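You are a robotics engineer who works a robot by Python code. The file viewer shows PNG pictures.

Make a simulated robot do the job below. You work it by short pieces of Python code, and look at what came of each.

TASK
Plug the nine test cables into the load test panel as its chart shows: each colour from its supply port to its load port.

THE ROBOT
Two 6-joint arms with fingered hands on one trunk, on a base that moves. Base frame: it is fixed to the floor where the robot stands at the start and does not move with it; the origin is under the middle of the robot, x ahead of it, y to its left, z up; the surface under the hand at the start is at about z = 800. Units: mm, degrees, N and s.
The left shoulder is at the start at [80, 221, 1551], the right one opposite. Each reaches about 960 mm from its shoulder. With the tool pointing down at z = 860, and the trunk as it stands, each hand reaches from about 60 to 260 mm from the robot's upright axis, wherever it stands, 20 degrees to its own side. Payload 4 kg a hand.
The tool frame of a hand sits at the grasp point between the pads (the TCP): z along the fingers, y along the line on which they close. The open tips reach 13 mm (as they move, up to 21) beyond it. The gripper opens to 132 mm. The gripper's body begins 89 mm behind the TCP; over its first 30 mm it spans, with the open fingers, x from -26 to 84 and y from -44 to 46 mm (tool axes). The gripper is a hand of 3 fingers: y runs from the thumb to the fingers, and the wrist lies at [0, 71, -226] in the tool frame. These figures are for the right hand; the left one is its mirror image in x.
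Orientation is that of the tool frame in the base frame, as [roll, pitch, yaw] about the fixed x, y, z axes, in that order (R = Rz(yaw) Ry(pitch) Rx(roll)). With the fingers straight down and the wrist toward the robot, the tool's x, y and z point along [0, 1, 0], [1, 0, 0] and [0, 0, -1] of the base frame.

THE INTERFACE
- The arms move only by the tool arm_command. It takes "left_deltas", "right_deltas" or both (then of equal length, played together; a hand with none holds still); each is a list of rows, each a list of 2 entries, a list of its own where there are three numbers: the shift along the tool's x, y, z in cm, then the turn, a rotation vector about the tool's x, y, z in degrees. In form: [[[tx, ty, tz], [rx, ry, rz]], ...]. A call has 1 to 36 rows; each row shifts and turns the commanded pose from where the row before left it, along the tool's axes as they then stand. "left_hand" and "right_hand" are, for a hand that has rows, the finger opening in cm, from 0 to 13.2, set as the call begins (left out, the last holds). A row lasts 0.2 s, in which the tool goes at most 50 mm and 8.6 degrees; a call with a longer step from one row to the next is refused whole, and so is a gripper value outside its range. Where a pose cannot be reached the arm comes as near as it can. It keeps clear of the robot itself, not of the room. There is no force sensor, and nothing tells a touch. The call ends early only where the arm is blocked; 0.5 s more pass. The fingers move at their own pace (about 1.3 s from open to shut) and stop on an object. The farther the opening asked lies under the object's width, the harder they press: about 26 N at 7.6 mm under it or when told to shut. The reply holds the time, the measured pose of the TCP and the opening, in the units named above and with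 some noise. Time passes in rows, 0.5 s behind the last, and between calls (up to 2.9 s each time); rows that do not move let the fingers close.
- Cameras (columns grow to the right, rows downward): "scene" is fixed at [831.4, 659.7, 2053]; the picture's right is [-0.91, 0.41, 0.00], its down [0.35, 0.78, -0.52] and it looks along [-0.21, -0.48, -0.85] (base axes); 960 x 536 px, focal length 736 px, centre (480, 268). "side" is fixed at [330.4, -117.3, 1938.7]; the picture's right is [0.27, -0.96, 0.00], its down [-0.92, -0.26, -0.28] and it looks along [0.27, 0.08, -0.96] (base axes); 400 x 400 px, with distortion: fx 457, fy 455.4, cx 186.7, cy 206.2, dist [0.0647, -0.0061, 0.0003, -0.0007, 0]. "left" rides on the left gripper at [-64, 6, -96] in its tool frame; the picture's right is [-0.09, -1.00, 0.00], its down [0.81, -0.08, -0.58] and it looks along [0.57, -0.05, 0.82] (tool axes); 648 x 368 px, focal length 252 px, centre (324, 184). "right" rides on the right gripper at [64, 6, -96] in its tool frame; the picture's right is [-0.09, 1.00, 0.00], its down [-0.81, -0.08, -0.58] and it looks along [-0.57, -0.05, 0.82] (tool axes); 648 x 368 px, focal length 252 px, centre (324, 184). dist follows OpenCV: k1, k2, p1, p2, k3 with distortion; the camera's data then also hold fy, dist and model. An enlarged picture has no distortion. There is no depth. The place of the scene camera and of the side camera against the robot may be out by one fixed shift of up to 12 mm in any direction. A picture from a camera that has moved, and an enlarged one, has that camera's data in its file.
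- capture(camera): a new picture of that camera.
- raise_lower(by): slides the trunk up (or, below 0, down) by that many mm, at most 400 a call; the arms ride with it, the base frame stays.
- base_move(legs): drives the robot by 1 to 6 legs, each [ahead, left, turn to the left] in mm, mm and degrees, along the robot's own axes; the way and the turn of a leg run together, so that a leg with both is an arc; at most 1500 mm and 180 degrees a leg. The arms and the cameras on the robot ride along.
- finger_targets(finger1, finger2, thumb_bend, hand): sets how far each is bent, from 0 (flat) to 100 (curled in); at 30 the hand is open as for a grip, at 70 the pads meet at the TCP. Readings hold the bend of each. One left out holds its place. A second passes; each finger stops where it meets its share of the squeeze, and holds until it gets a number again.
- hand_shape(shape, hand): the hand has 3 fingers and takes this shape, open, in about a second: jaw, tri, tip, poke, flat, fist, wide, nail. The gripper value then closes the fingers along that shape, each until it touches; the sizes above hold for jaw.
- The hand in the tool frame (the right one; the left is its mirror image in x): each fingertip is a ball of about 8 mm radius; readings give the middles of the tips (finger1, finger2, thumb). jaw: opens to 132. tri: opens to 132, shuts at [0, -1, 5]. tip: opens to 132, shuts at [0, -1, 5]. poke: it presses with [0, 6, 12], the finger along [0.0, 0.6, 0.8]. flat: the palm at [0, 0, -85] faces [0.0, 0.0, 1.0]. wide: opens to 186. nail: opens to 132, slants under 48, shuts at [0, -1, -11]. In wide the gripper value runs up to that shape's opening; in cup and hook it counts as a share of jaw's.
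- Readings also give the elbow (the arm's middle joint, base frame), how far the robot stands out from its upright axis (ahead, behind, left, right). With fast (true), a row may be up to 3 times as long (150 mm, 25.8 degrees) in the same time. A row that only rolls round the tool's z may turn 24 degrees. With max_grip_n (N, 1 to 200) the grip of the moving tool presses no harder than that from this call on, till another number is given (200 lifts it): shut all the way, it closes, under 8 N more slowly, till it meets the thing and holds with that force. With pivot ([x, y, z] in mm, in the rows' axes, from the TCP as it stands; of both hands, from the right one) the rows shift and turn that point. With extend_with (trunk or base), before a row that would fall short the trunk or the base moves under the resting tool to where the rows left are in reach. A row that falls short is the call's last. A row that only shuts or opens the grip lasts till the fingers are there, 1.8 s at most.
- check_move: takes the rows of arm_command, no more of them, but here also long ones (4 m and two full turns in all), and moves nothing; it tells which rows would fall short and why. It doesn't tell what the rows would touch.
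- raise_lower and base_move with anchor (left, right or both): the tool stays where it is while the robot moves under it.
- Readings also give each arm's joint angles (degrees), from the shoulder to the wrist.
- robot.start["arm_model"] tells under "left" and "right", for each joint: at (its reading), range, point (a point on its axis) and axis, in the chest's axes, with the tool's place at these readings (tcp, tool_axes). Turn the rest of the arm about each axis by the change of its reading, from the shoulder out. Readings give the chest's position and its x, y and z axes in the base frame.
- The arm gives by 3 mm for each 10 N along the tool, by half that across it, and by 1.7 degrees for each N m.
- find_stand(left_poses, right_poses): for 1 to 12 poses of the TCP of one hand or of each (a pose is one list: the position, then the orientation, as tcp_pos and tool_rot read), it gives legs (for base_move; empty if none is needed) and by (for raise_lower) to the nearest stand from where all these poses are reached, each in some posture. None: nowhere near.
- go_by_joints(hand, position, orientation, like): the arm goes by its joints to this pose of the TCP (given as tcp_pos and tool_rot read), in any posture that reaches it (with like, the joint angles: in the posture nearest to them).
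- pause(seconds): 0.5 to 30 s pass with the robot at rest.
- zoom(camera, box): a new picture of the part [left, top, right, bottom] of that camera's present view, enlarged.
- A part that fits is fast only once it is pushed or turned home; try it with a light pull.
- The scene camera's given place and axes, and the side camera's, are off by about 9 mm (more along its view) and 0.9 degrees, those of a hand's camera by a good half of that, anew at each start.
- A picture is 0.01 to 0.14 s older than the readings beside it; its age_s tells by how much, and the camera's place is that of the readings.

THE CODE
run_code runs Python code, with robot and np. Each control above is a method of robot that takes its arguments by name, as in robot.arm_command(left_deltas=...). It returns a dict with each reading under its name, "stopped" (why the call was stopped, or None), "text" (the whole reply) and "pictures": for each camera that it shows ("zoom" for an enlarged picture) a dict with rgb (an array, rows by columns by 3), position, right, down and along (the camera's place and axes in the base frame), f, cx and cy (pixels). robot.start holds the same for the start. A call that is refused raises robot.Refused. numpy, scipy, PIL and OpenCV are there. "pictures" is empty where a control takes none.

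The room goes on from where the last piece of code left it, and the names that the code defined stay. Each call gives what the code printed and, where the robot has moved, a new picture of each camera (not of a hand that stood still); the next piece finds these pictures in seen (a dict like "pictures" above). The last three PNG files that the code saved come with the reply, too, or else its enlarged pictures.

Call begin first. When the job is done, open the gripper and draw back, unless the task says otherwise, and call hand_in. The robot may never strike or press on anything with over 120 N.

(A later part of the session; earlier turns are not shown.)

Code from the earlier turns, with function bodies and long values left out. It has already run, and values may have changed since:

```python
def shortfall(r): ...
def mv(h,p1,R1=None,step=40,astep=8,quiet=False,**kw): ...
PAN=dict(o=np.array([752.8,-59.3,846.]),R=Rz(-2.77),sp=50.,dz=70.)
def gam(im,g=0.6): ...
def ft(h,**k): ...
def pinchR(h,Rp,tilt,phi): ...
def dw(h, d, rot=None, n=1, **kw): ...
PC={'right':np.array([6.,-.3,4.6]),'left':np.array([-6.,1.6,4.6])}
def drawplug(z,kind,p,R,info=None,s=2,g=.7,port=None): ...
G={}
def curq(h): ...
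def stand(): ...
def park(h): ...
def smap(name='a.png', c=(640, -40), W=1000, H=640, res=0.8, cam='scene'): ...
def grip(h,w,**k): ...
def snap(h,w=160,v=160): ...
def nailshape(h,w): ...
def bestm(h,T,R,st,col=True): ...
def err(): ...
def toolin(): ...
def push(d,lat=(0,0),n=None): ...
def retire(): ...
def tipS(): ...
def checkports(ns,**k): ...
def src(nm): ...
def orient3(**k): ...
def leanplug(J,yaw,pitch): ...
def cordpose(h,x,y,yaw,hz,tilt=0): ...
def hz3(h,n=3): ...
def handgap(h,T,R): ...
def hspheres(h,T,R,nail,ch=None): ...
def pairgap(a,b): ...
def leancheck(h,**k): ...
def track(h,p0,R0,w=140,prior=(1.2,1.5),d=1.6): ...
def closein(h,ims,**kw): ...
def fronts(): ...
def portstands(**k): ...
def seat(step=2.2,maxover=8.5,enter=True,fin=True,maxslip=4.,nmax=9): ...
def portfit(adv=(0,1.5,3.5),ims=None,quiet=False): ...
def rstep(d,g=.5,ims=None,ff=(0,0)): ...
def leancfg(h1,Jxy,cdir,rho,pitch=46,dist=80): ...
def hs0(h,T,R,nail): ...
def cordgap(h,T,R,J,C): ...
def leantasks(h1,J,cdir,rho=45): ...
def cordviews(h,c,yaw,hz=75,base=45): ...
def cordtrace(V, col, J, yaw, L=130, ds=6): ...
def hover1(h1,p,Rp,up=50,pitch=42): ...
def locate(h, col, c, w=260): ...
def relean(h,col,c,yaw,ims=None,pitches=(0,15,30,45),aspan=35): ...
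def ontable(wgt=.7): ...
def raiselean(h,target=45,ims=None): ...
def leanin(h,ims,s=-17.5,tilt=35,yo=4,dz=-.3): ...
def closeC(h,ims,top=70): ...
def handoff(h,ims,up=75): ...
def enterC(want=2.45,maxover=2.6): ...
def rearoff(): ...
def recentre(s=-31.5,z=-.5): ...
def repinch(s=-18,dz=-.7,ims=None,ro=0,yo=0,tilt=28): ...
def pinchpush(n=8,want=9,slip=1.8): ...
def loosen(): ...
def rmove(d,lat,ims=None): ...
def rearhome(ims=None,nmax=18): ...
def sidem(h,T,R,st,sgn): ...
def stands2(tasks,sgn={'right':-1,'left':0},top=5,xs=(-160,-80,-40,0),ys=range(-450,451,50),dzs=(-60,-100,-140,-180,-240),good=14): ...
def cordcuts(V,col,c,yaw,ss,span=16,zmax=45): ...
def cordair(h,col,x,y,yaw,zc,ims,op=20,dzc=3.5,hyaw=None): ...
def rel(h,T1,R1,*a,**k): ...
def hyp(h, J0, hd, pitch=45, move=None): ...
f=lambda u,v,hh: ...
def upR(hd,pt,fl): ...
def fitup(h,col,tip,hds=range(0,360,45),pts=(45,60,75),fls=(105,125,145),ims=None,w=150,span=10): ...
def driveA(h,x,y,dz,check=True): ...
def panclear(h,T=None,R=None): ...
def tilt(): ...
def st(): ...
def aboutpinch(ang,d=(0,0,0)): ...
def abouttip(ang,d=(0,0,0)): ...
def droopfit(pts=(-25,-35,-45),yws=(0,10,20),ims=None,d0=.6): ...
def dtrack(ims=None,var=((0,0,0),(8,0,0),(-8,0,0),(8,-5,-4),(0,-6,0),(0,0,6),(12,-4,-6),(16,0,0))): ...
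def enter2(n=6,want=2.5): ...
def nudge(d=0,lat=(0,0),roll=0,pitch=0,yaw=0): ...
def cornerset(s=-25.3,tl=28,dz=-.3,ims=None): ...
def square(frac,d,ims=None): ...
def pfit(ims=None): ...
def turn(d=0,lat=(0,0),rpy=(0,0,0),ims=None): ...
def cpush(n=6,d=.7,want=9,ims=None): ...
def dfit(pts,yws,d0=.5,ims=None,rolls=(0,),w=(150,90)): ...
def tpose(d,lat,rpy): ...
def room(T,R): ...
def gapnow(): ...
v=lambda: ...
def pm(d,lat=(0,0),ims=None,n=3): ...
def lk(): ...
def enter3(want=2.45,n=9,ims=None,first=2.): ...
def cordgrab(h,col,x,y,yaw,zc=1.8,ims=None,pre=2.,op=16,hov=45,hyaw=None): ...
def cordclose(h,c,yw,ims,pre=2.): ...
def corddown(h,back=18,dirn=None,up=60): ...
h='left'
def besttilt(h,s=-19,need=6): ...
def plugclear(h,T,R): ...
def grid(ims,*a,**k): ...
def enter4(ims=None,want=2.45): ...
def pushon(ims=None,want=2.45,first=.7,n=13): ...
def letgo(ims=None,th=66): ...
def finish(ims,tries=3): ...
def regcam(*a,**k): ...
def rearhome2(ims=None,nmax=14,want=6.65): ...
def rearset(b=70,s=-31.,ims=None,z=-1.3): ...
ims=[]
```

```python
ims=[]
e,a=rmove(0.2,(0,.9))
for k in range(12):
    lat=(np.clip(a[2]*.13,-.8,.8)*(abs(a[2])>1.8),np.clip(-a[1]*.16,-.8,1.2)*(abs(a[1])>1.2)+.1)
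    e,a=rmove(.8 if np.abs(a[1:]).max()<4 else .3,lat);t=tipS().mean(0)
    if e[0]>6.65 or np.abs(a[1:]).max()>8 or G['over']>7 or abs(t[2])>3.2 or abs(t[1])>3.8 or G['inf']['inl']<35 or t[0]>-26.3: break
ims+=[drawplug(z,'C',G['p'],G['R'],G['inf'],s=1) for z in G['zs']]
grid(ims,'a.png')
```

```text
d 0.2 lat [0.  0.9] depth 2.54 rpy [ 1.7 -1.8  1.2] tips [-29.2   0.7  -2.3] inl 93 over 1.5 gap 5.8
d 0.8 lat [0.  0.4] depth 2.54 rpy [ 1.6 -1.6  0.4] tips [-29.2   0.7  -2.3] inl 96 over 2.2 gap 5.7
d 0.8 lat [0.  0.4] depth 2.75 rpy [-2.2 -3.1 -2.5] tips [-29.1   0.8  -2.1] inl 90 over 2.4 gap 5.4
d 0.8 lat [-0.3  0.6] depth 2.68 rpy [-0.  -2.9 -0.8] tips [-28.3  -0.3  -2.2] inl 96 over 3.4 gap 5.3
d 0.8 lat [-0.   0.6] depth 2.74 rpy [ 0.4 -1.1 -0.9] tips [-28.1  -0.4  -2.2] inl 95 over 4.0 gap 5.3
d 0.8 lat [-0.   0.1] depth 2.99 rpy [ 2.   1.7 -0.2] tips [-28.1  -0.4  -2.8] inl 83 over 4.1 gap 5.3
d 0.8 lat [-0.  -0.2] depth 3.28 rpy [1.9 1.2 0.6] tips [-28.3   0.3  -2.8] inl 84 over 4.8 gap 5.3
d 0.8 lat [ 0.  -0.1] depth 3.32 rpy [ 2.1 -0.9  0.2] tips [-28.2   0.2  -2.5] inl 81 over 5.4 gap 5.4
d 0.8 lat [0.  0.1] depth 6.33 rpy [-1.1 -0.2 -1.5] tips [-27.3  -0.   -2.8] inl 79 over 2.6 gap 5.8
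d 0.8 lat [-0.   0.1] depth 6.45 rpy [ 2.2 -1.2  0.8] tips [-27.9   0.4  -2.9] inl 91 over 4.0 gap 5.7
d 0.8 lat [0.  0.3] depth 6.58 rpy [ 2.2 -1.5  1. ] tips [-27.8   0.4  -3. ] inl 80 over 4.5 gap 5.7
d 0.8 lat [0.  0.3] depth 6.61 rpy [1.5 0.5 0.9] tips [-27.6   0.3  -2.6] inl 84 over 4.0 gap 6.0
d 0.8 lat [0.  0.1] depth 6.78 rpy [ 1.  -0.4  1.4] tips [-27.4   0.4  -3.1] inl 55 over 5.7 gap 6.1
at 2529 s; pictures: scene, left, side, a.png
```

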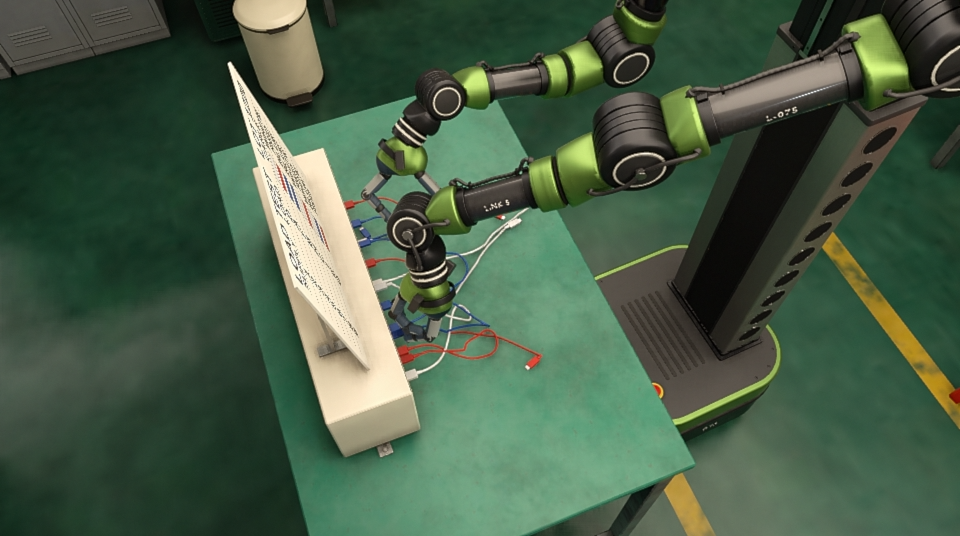

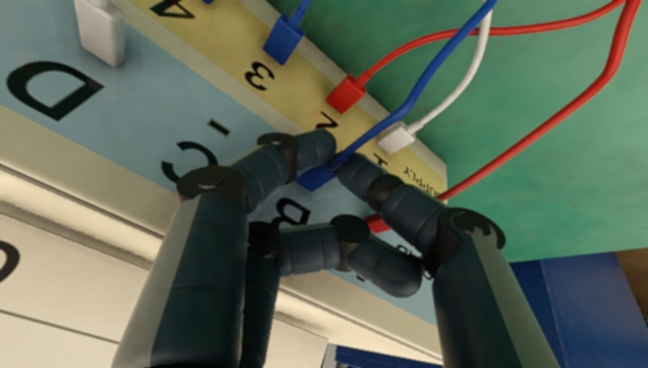

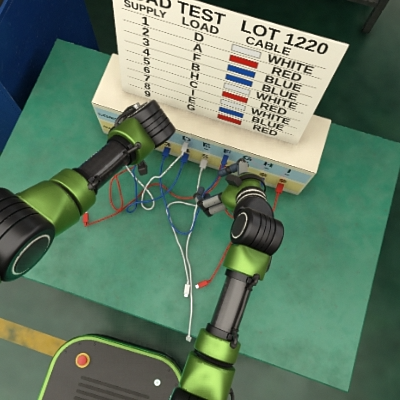

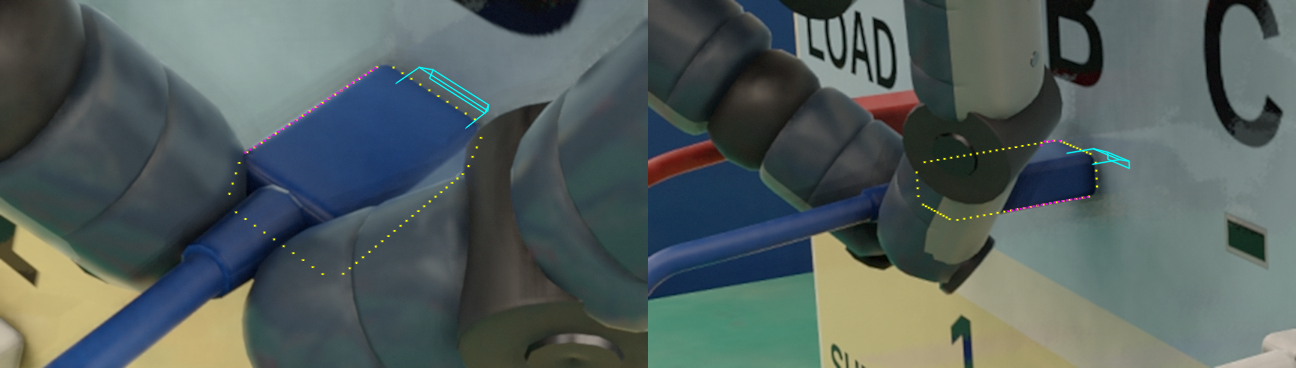

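```python
ims=rearoff()
dw('left',[-40,0,30],n=3)
grid(ims,'a.png');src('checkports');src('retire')
```

```text
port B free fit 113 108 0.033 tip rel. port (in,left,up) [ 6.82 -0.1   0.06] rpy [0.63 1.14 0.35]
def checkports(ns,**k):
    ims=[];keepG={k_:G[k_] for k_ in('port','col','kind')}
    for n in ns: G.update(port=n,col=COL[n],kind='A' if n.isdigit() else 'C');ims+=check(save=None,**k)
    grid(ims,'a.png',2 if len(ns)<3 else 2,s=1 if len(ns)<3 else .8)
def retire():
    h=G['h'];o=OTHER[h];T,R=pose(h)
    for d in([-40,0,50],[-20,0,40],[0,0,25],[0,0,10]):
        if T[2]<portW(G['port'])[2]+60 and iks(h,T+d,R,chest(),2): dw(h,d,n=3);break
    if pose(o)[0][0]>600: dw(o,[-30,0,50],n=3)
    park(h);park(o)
at 2535 s; pictures: scene, left, side, a.png
```

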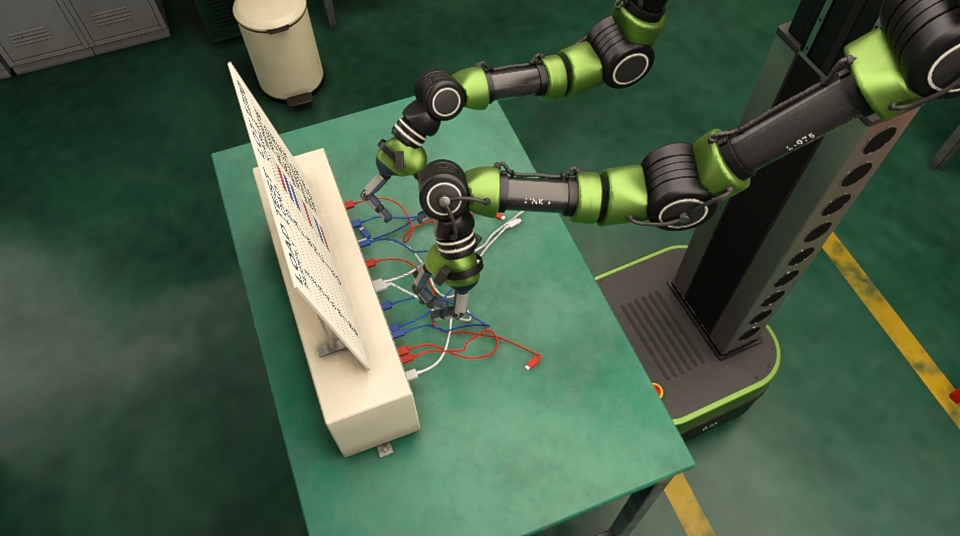

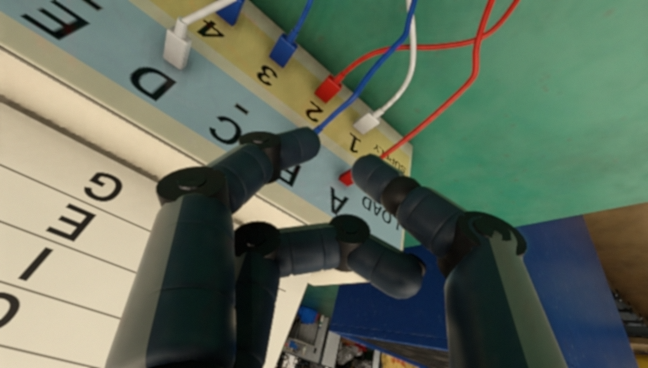

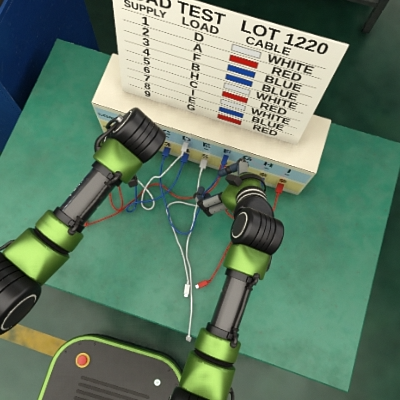

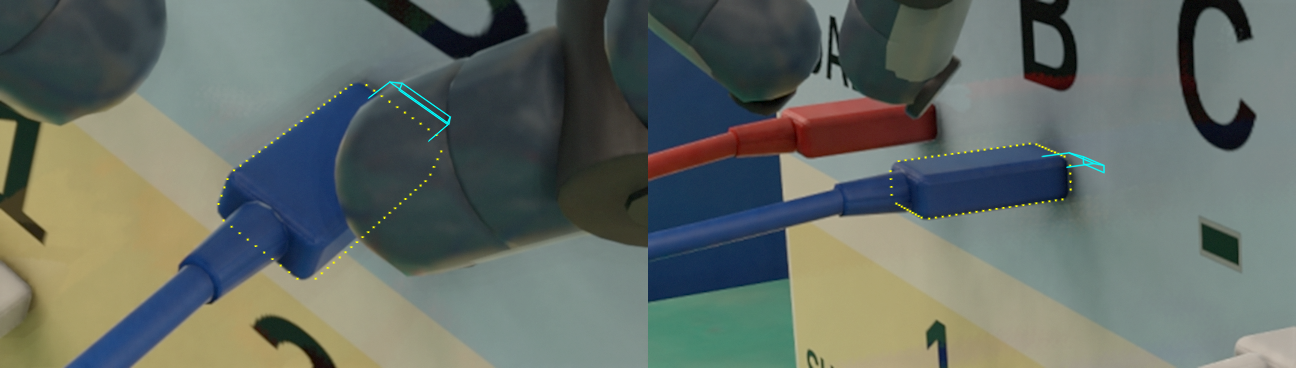

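```python
checkports('A',depths=(0,1.5,3))
retire()
smap('b.png',(580,40),800,480,.6)
print(stand())
```

```text
port A free fit 95 85 0.027 tip rel. port (in,left,up) [7.22 0.03 0.19] rpy [ 0.54  0.04 -0.37]
[ -5.6  50.9   0.6 -78.6]
at 2545 s; pictures: scene, right, left, side, a.png, b.png
```

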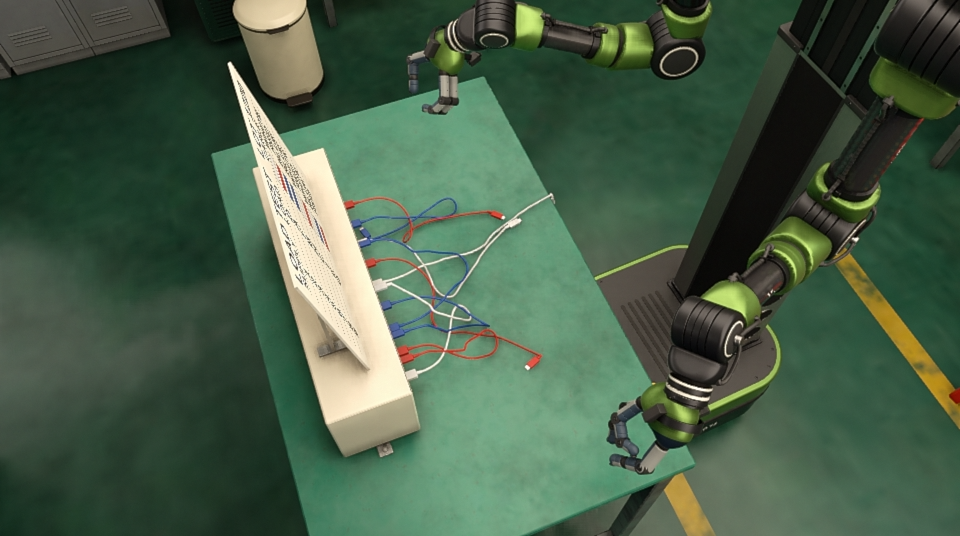

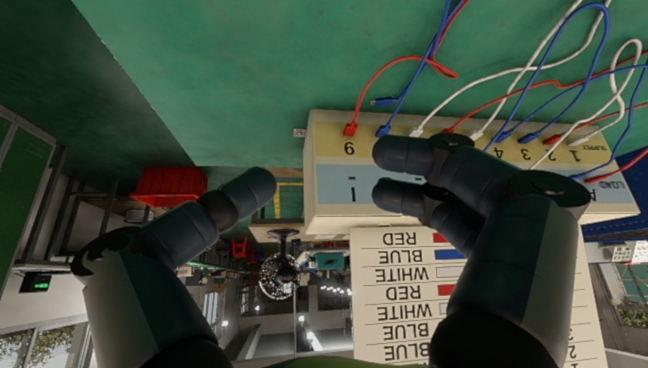

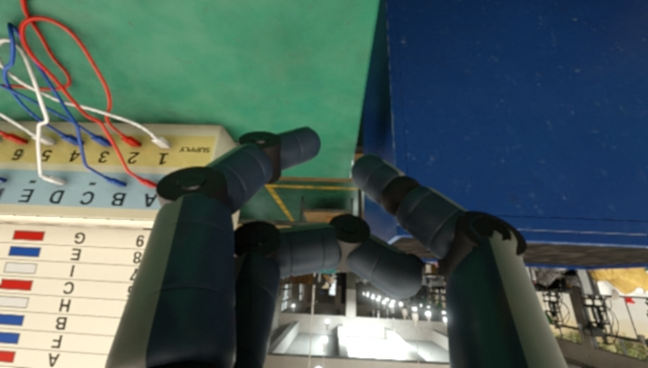

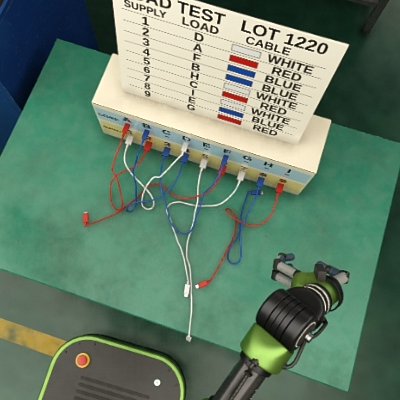

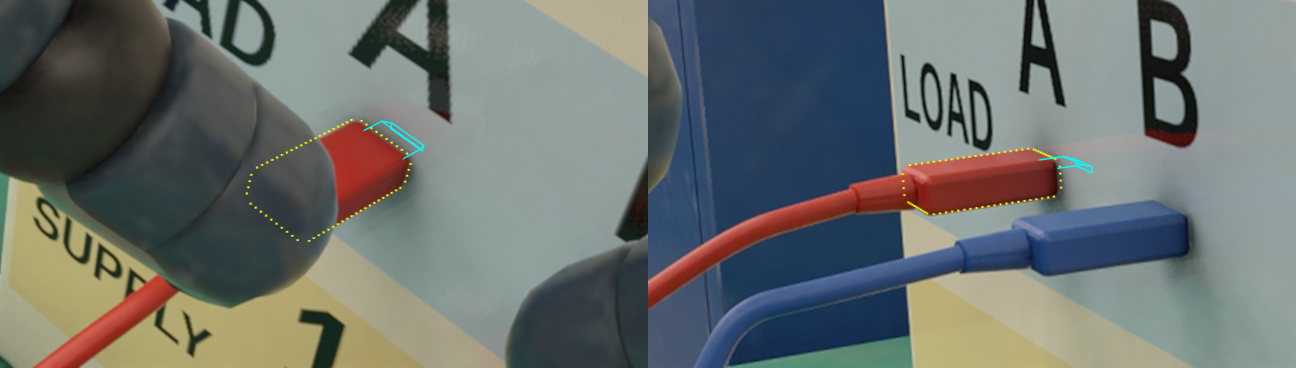

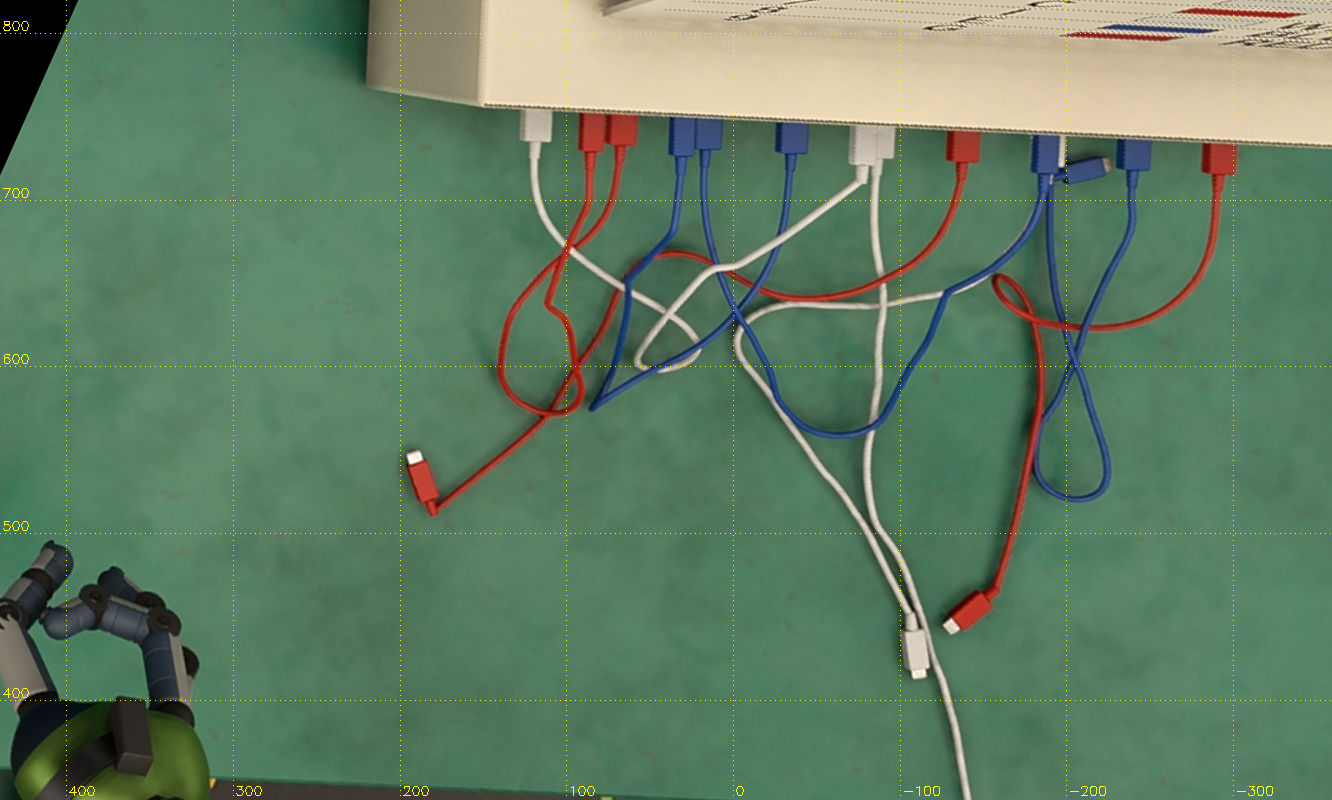

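```python
for x,y,yw in[(532,150,-50),(430,120,-40),(400,75,-25),(440,40,-20),(480,30,-20)]:
    print(x,y,[round(bestm('left',*cordpose('left',x,y,yw,hz),tuple(stand()))) for hz in(8,75)])
h='left';G['h']=h;nailshape(h,16)
V=cordviews(h,(535,148),-50,75,40)
P=cordcuts(V,'red',(511,175),130,range(-10,-91,-10),span=14)
grid([gam(z['rgb'])[::-1,::-1] for z in V],'a.png')
```

```text
532 150 [45, 40]
430 120 [34, 25]
400 75 [20, 11]
440 40 [19, 10]
480 30 [23, 13]
  s -10 [523.3 172.3   2. ]
  s -20 [529.5 164.4   1.2]
  s -30 [535.5 156.4   1.6]
  s -40 [541.7 148.5   2. ]
at 2553 s; pictures: scene, left, side, a.png
```

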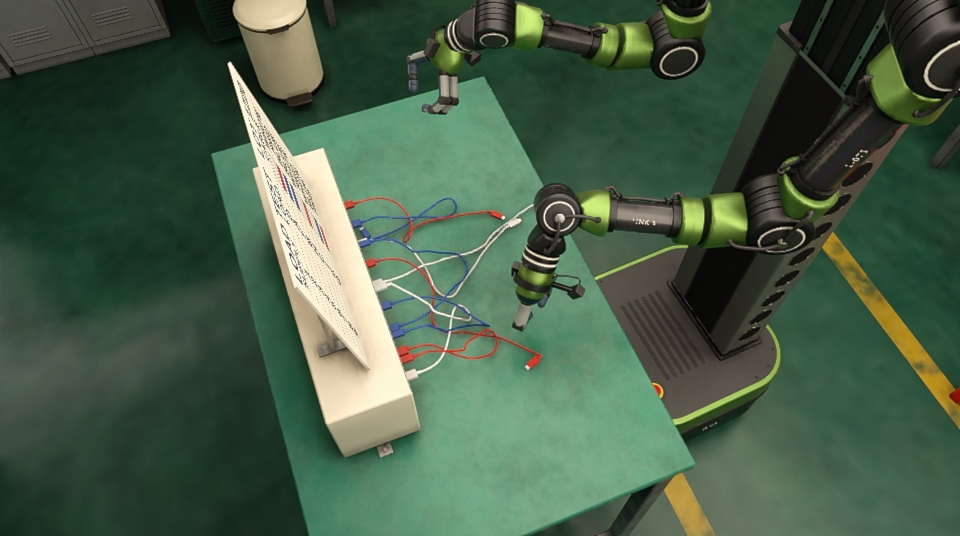

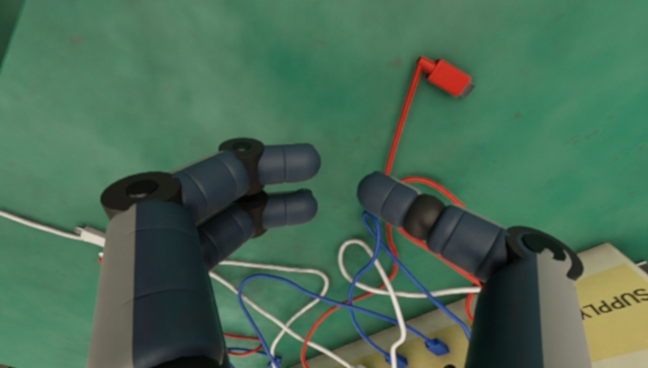

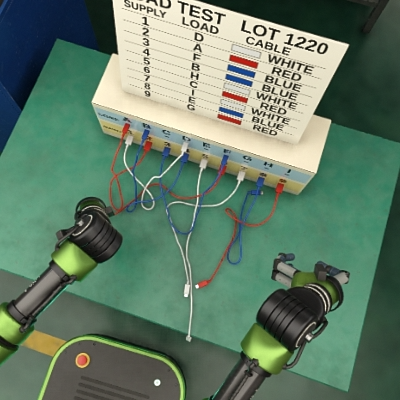

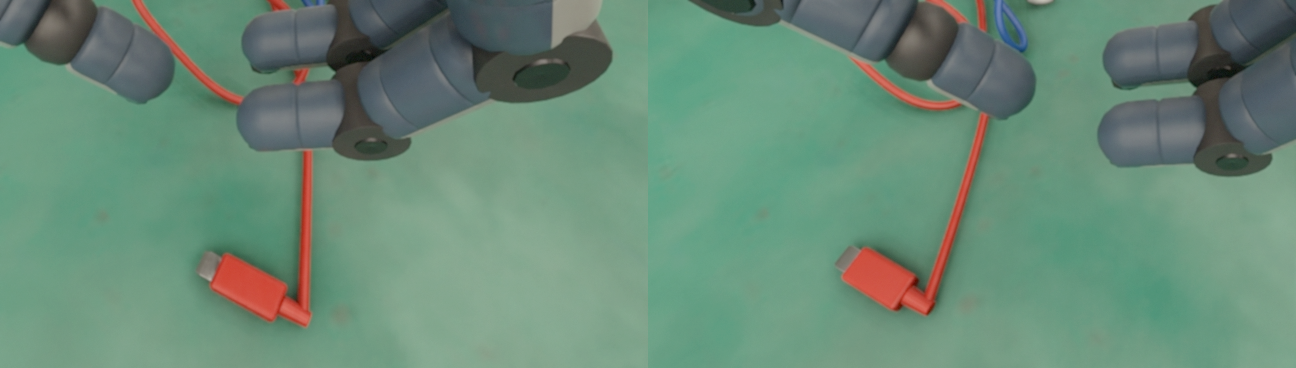

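```python
ims=[]
c,yw=cordgrab('left','red',537,154.5,-52,1.8,ims,op=14)
grid(ims,'a.png')
```

```text
cord [536.9 154.4 802.8] yaw -51.8 n 15 dia 3.6
 cord [536.7 154.3 802.8] yaw -51.8 n 15 dia 3.6
[76.0, 76.0, 62.0] [[-11.9, 3.4, -9.4], [11.8, 3.6, -10.3], [0.0, -5.6, -11.3]] 0.0 nail
at 2562 s; pictures: scene, left, side, a.png
```

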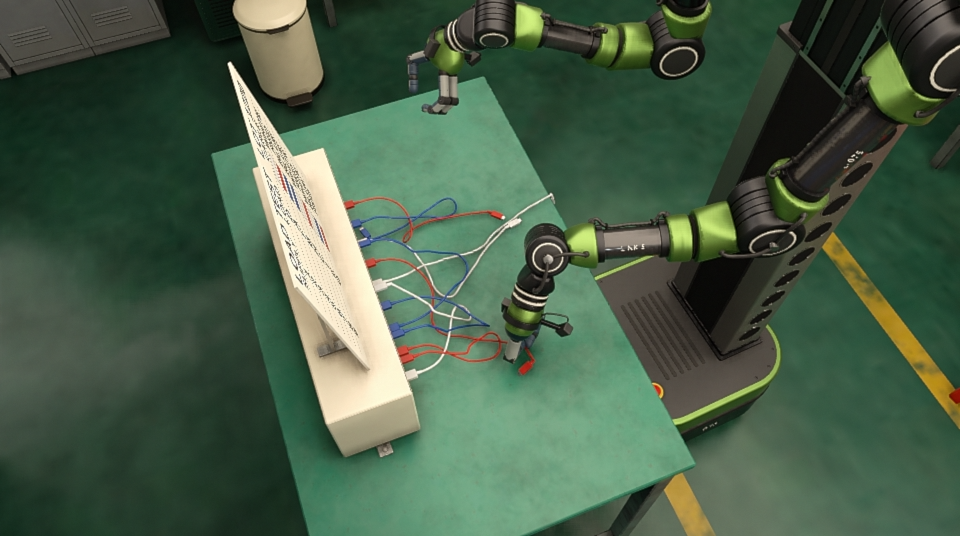

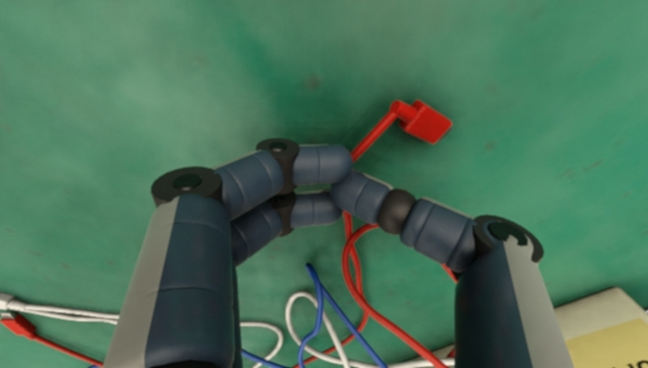

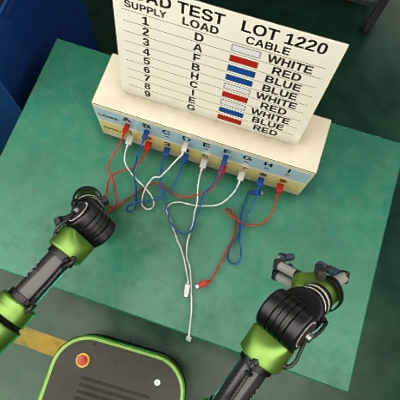

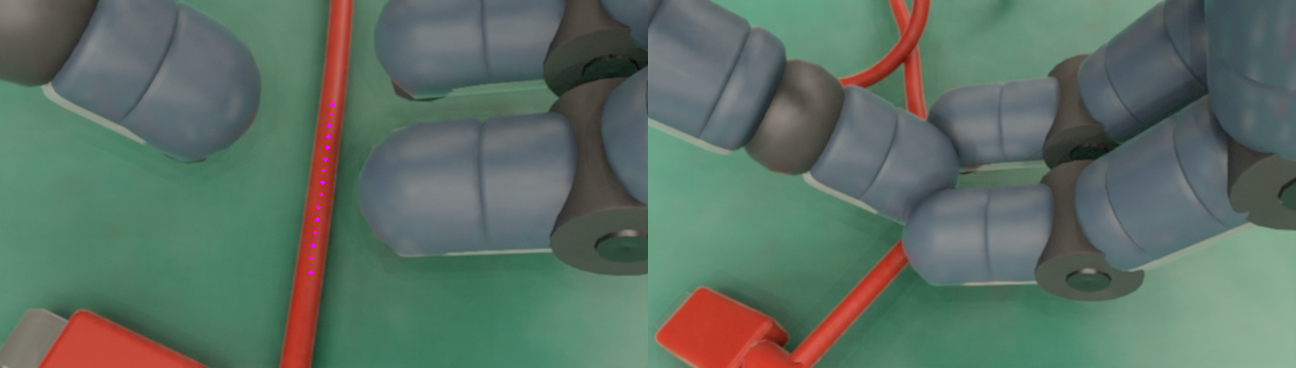

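```python
def cdrag(h,pts,ims=None,step=12):
    for x,y,yw,hz in pts:
        r=mv(h,*cordpose(h,x,y,yw,hz),step=step,astep=3,quiet=True)
        if r['stopped'] or shortfall(r): raise RuntimeError('short')
        if ims is not None: ims.append(snap(h,420,150))
ims=[]
cdrag('left',[(530,153,-52,16),(475,135,-45,16),(432,90,-35,16),(408,45,-26,16)],ims)
grid(ims,'a.png');smap('b.png',(560,20),700,440,.6)
```

```text
at 2568 s; pictures: scene, left, side, a.png, b.png
```

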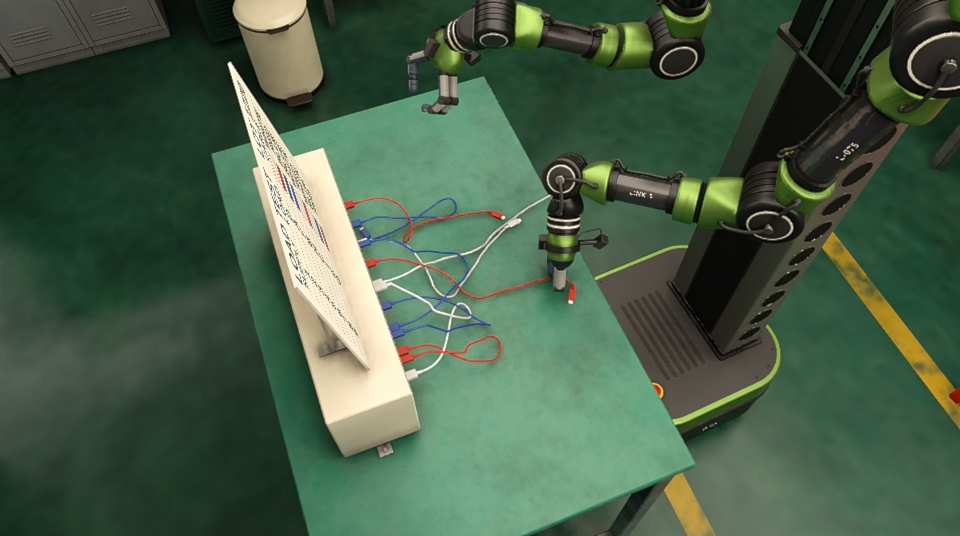

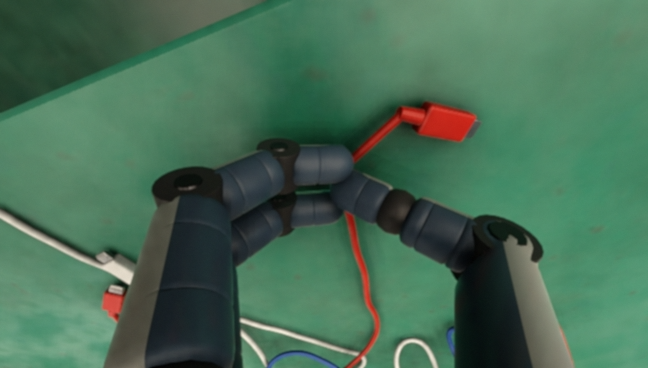

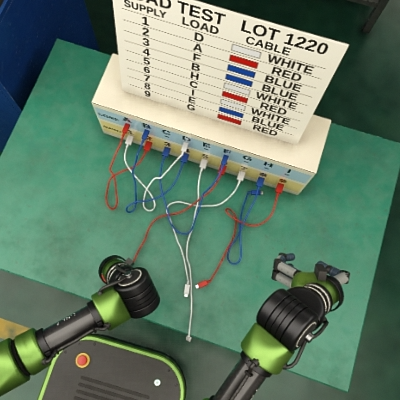

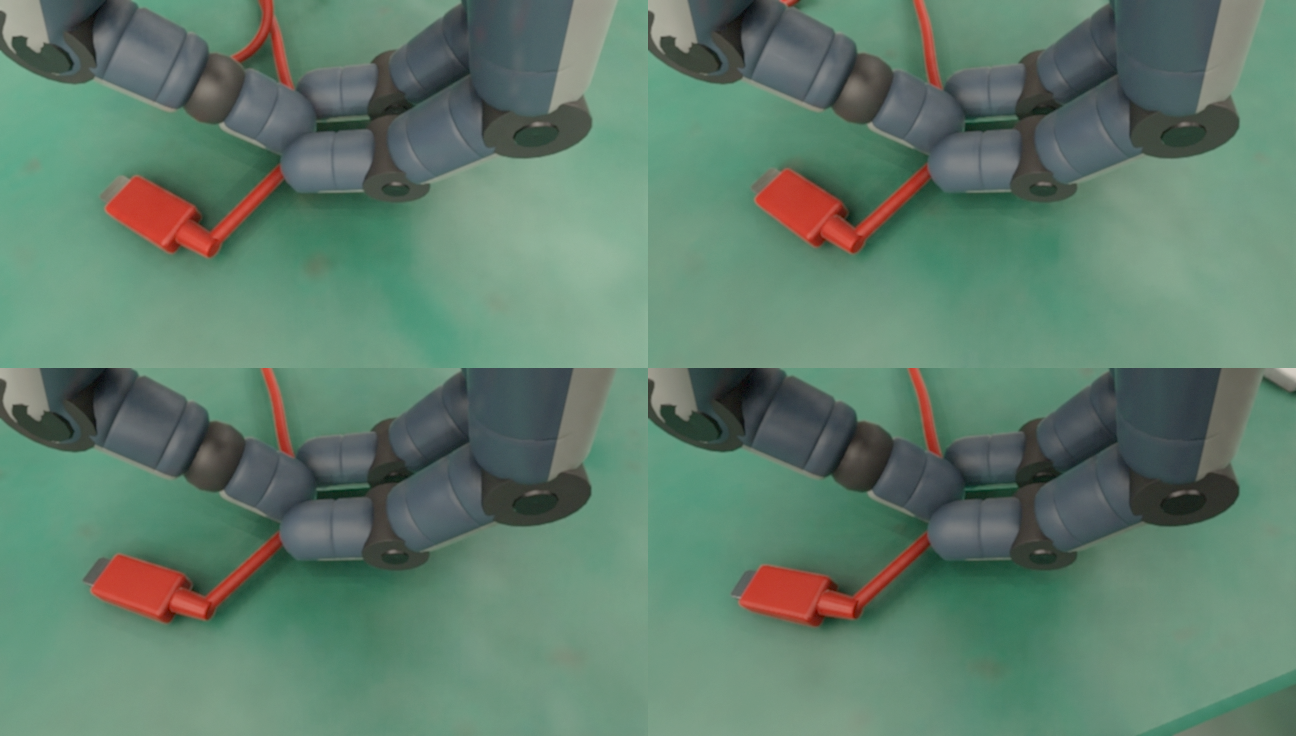

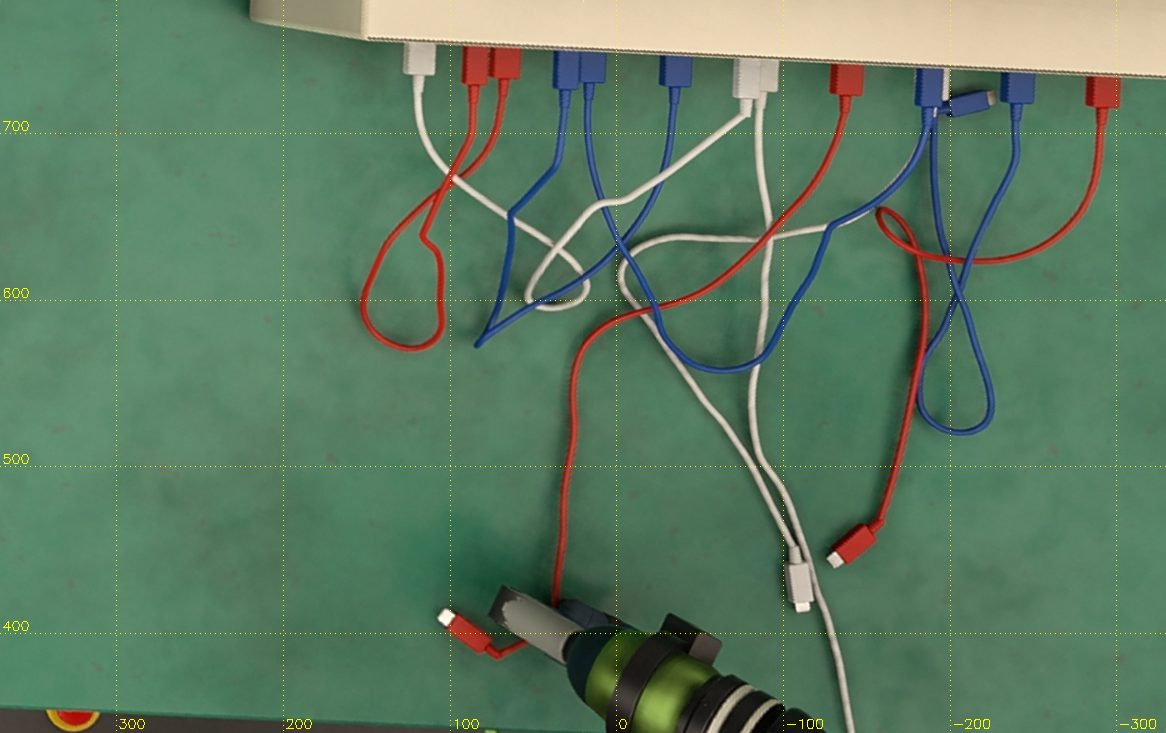

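```python
ims=[]
cdrag('left',[(408,40,-22,11.5),(425,15,-12,11.5),(455,10,-5,11.5),(480,22,0,11.5)],ims,step=8)
grid(ims,'a.png');smap('b.png',(560,20),700,440,.6)
```

```text
at 2572 s; pictures: scene, left, side, a.png, b.png
```

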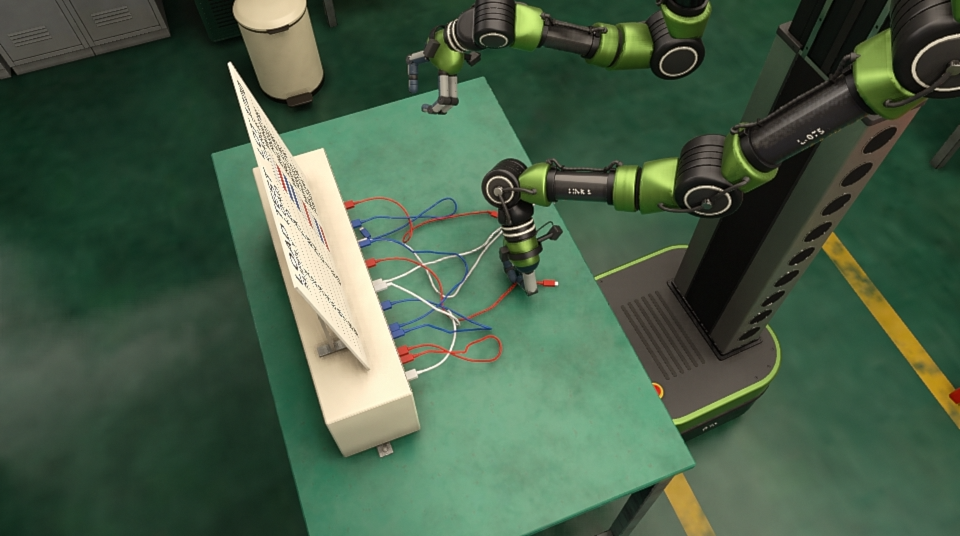

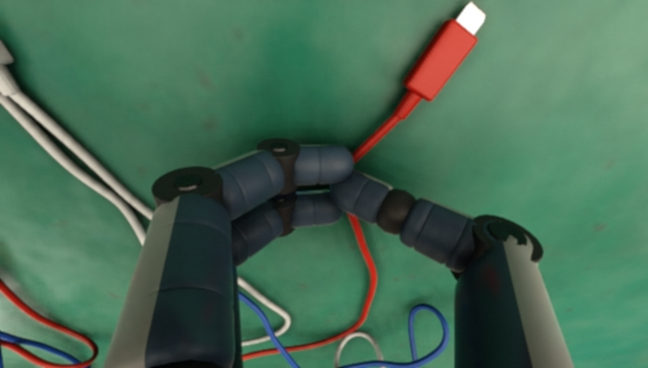

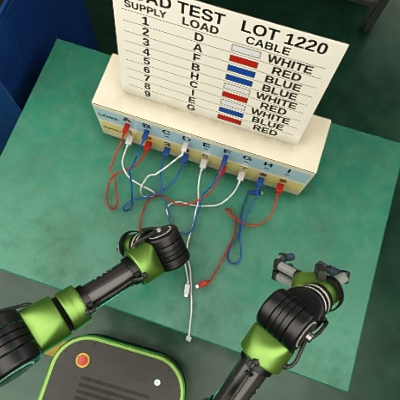

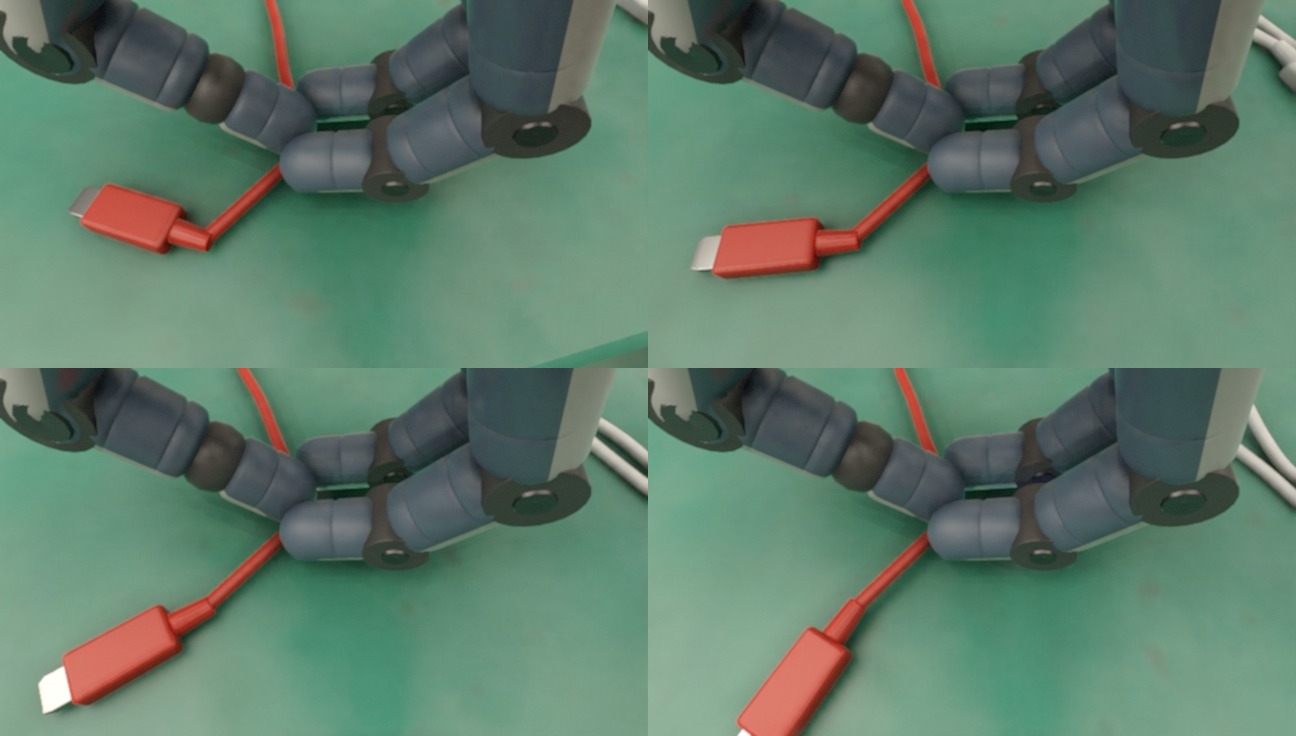

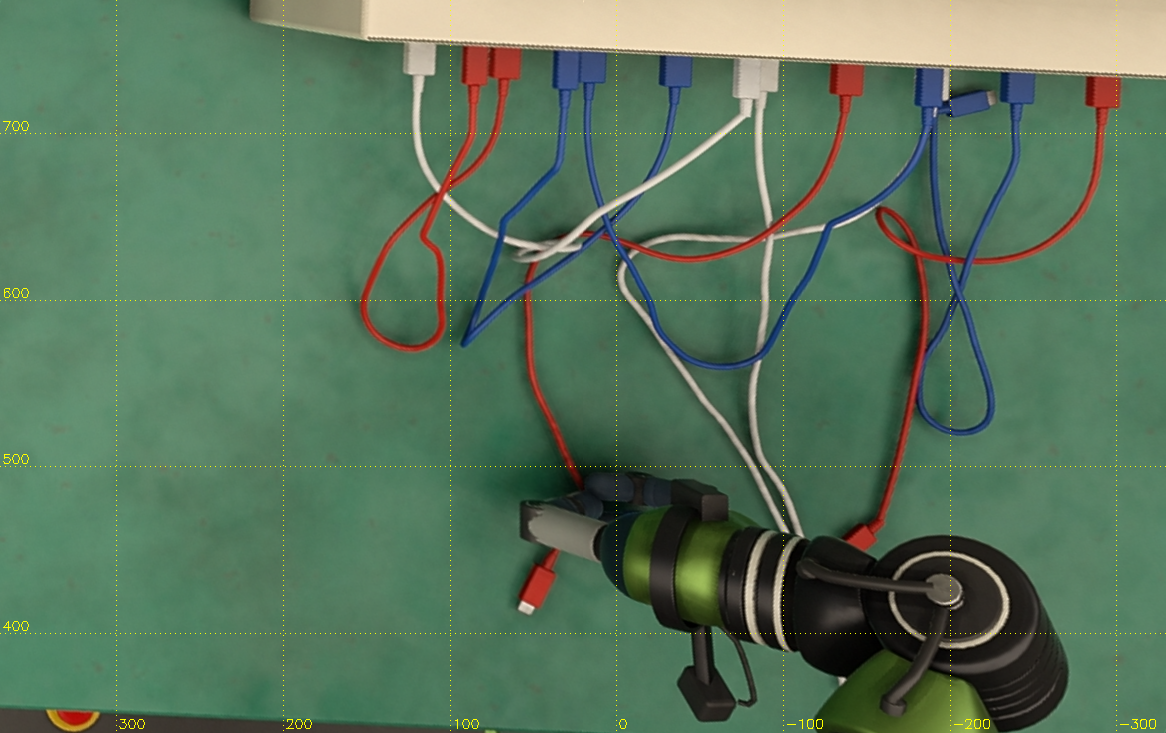

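```python
h='left';grip(h,18,max_grip_n=200);dw(h,[0,0,60],n=4)
V=cordviews(h,(500,30),5,75,40)
P=cordcuts(V,'red',(452,30),185,range(-10,-121,-10),span=26)
grid([gam(z['rgb'])[::-1,::-1] for z in V],'a.png')
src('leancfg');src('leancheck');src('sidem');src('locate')
```

```text
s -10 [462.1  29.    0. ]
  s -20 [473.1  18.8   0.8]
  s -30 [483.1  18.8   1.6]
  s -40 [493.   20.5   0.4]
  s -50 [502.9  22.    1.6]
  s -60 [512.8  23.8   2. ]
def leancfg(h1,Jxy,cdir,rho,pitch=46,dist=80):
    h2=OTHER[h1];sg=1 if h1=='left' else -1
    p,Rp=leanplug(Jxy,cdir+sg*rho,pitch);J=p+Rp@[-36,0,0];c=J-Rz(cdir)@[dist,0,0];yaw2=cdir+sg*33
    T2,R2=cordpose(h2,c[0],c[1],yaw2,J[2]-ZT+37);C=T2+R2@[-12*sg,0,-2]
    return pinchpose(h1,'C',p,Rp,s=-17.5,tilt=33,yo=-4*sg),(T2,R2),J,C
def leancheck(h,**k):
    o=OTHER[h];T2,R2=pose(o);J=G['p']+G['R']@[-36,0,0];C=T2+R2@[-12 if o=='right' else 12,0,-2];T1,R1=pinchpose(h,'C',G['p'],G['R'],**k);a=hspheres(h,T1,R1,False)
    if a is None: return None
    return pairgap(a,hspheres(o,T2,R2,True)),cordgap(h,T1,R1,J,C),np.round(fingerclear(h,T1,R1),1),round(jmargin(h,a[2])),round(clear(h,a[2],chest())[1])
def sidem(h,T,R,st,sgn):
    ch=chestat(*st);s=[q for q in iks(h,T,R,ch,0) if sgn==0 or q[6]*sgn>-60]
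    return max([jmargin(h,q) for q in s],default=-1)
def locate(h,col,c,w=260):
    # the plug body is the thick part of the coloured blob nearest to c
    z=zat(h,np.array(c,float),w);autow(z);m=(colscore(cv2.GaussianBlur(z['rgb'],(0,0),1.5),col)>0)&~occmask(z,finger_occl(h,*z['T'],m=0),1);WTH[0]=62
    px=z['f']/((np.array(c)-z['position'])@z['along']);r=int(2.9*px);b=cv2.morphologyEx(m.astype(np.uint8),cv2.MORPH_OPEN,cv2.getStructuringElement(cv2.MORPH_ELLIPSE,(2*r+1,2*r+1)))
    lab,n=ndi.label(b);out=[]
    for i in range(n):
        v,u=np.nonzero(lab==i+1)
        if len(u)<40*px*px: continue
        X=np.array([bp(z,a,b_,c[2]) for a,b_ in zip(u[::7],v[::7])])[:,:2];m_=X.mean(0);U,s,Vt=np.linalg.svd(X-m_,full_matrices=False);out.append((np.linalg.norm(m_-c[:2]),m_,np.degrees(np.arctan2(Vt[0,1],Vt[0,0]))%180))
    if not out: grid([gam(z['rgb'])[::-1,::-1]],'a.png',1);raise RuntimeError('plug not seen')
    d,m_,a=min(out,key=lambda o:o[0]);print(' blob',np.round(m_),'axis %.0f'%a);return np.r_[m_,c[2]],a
at 2578 s; pictures: scene, left, side, a.png
```

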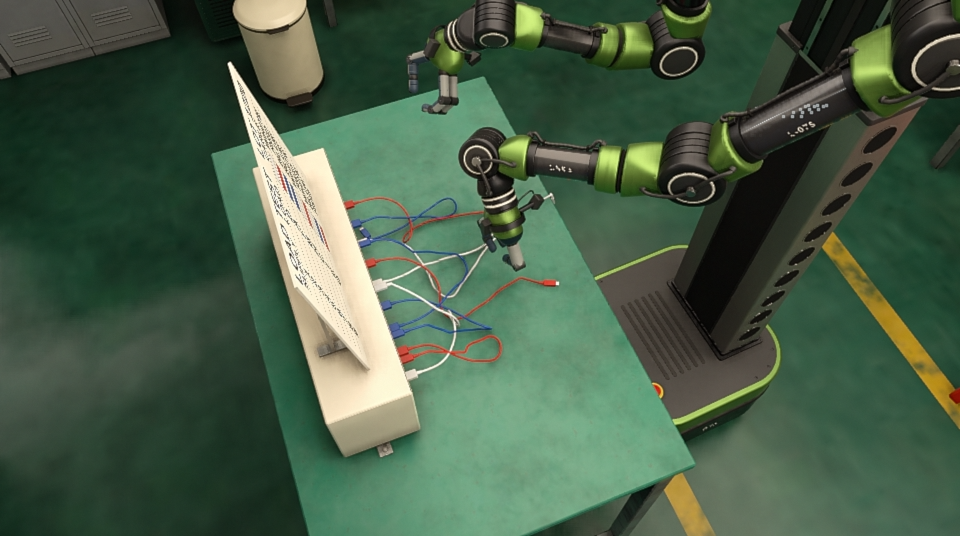

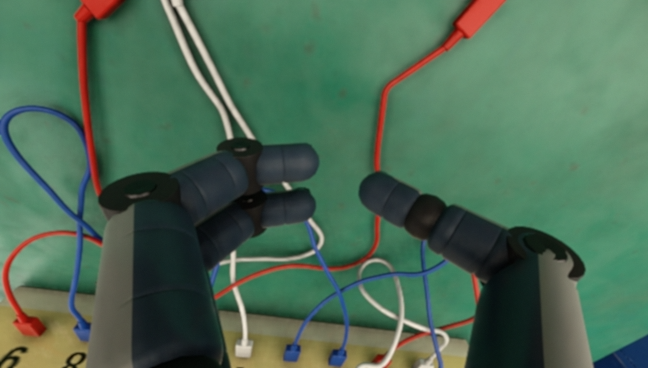

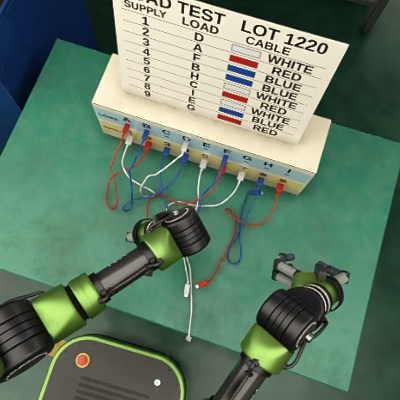

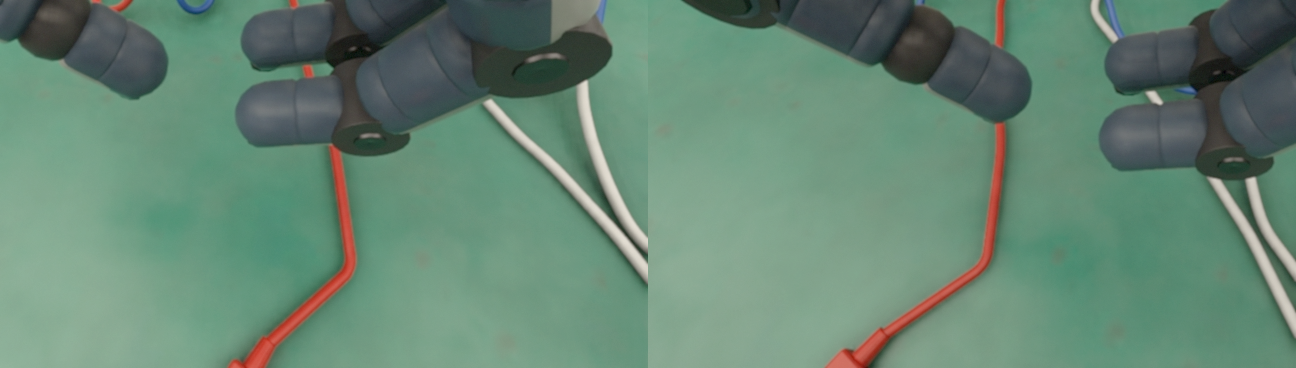

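```python
park('left')
tasks=[('right',*cordpose('right',528,27,190,z)) for z in(8,50)]+leantasks('left',(468,72),145,30)
for sg in(1,-1):
    print(sg,stands2(tasks,{'right':sg,'left':0},top=3,xs=(-80,-40,0),ys=range(-250,351,50),dzs=(-60,-80,-120,-160)))
print(np.round(curq('right')),stand())
```

```text
1 [((0, 50, 0, -80), 31), ((0, 50, 0, -60), 30), ((-40, 50, 0, -80), 23)]
-1 []
[  19.   -6.    0.  116.  -23.  -64. -105.] [ -5.6  50.9   0.6 -79.1]
at 2582 s; pictures: scene, left, side
```

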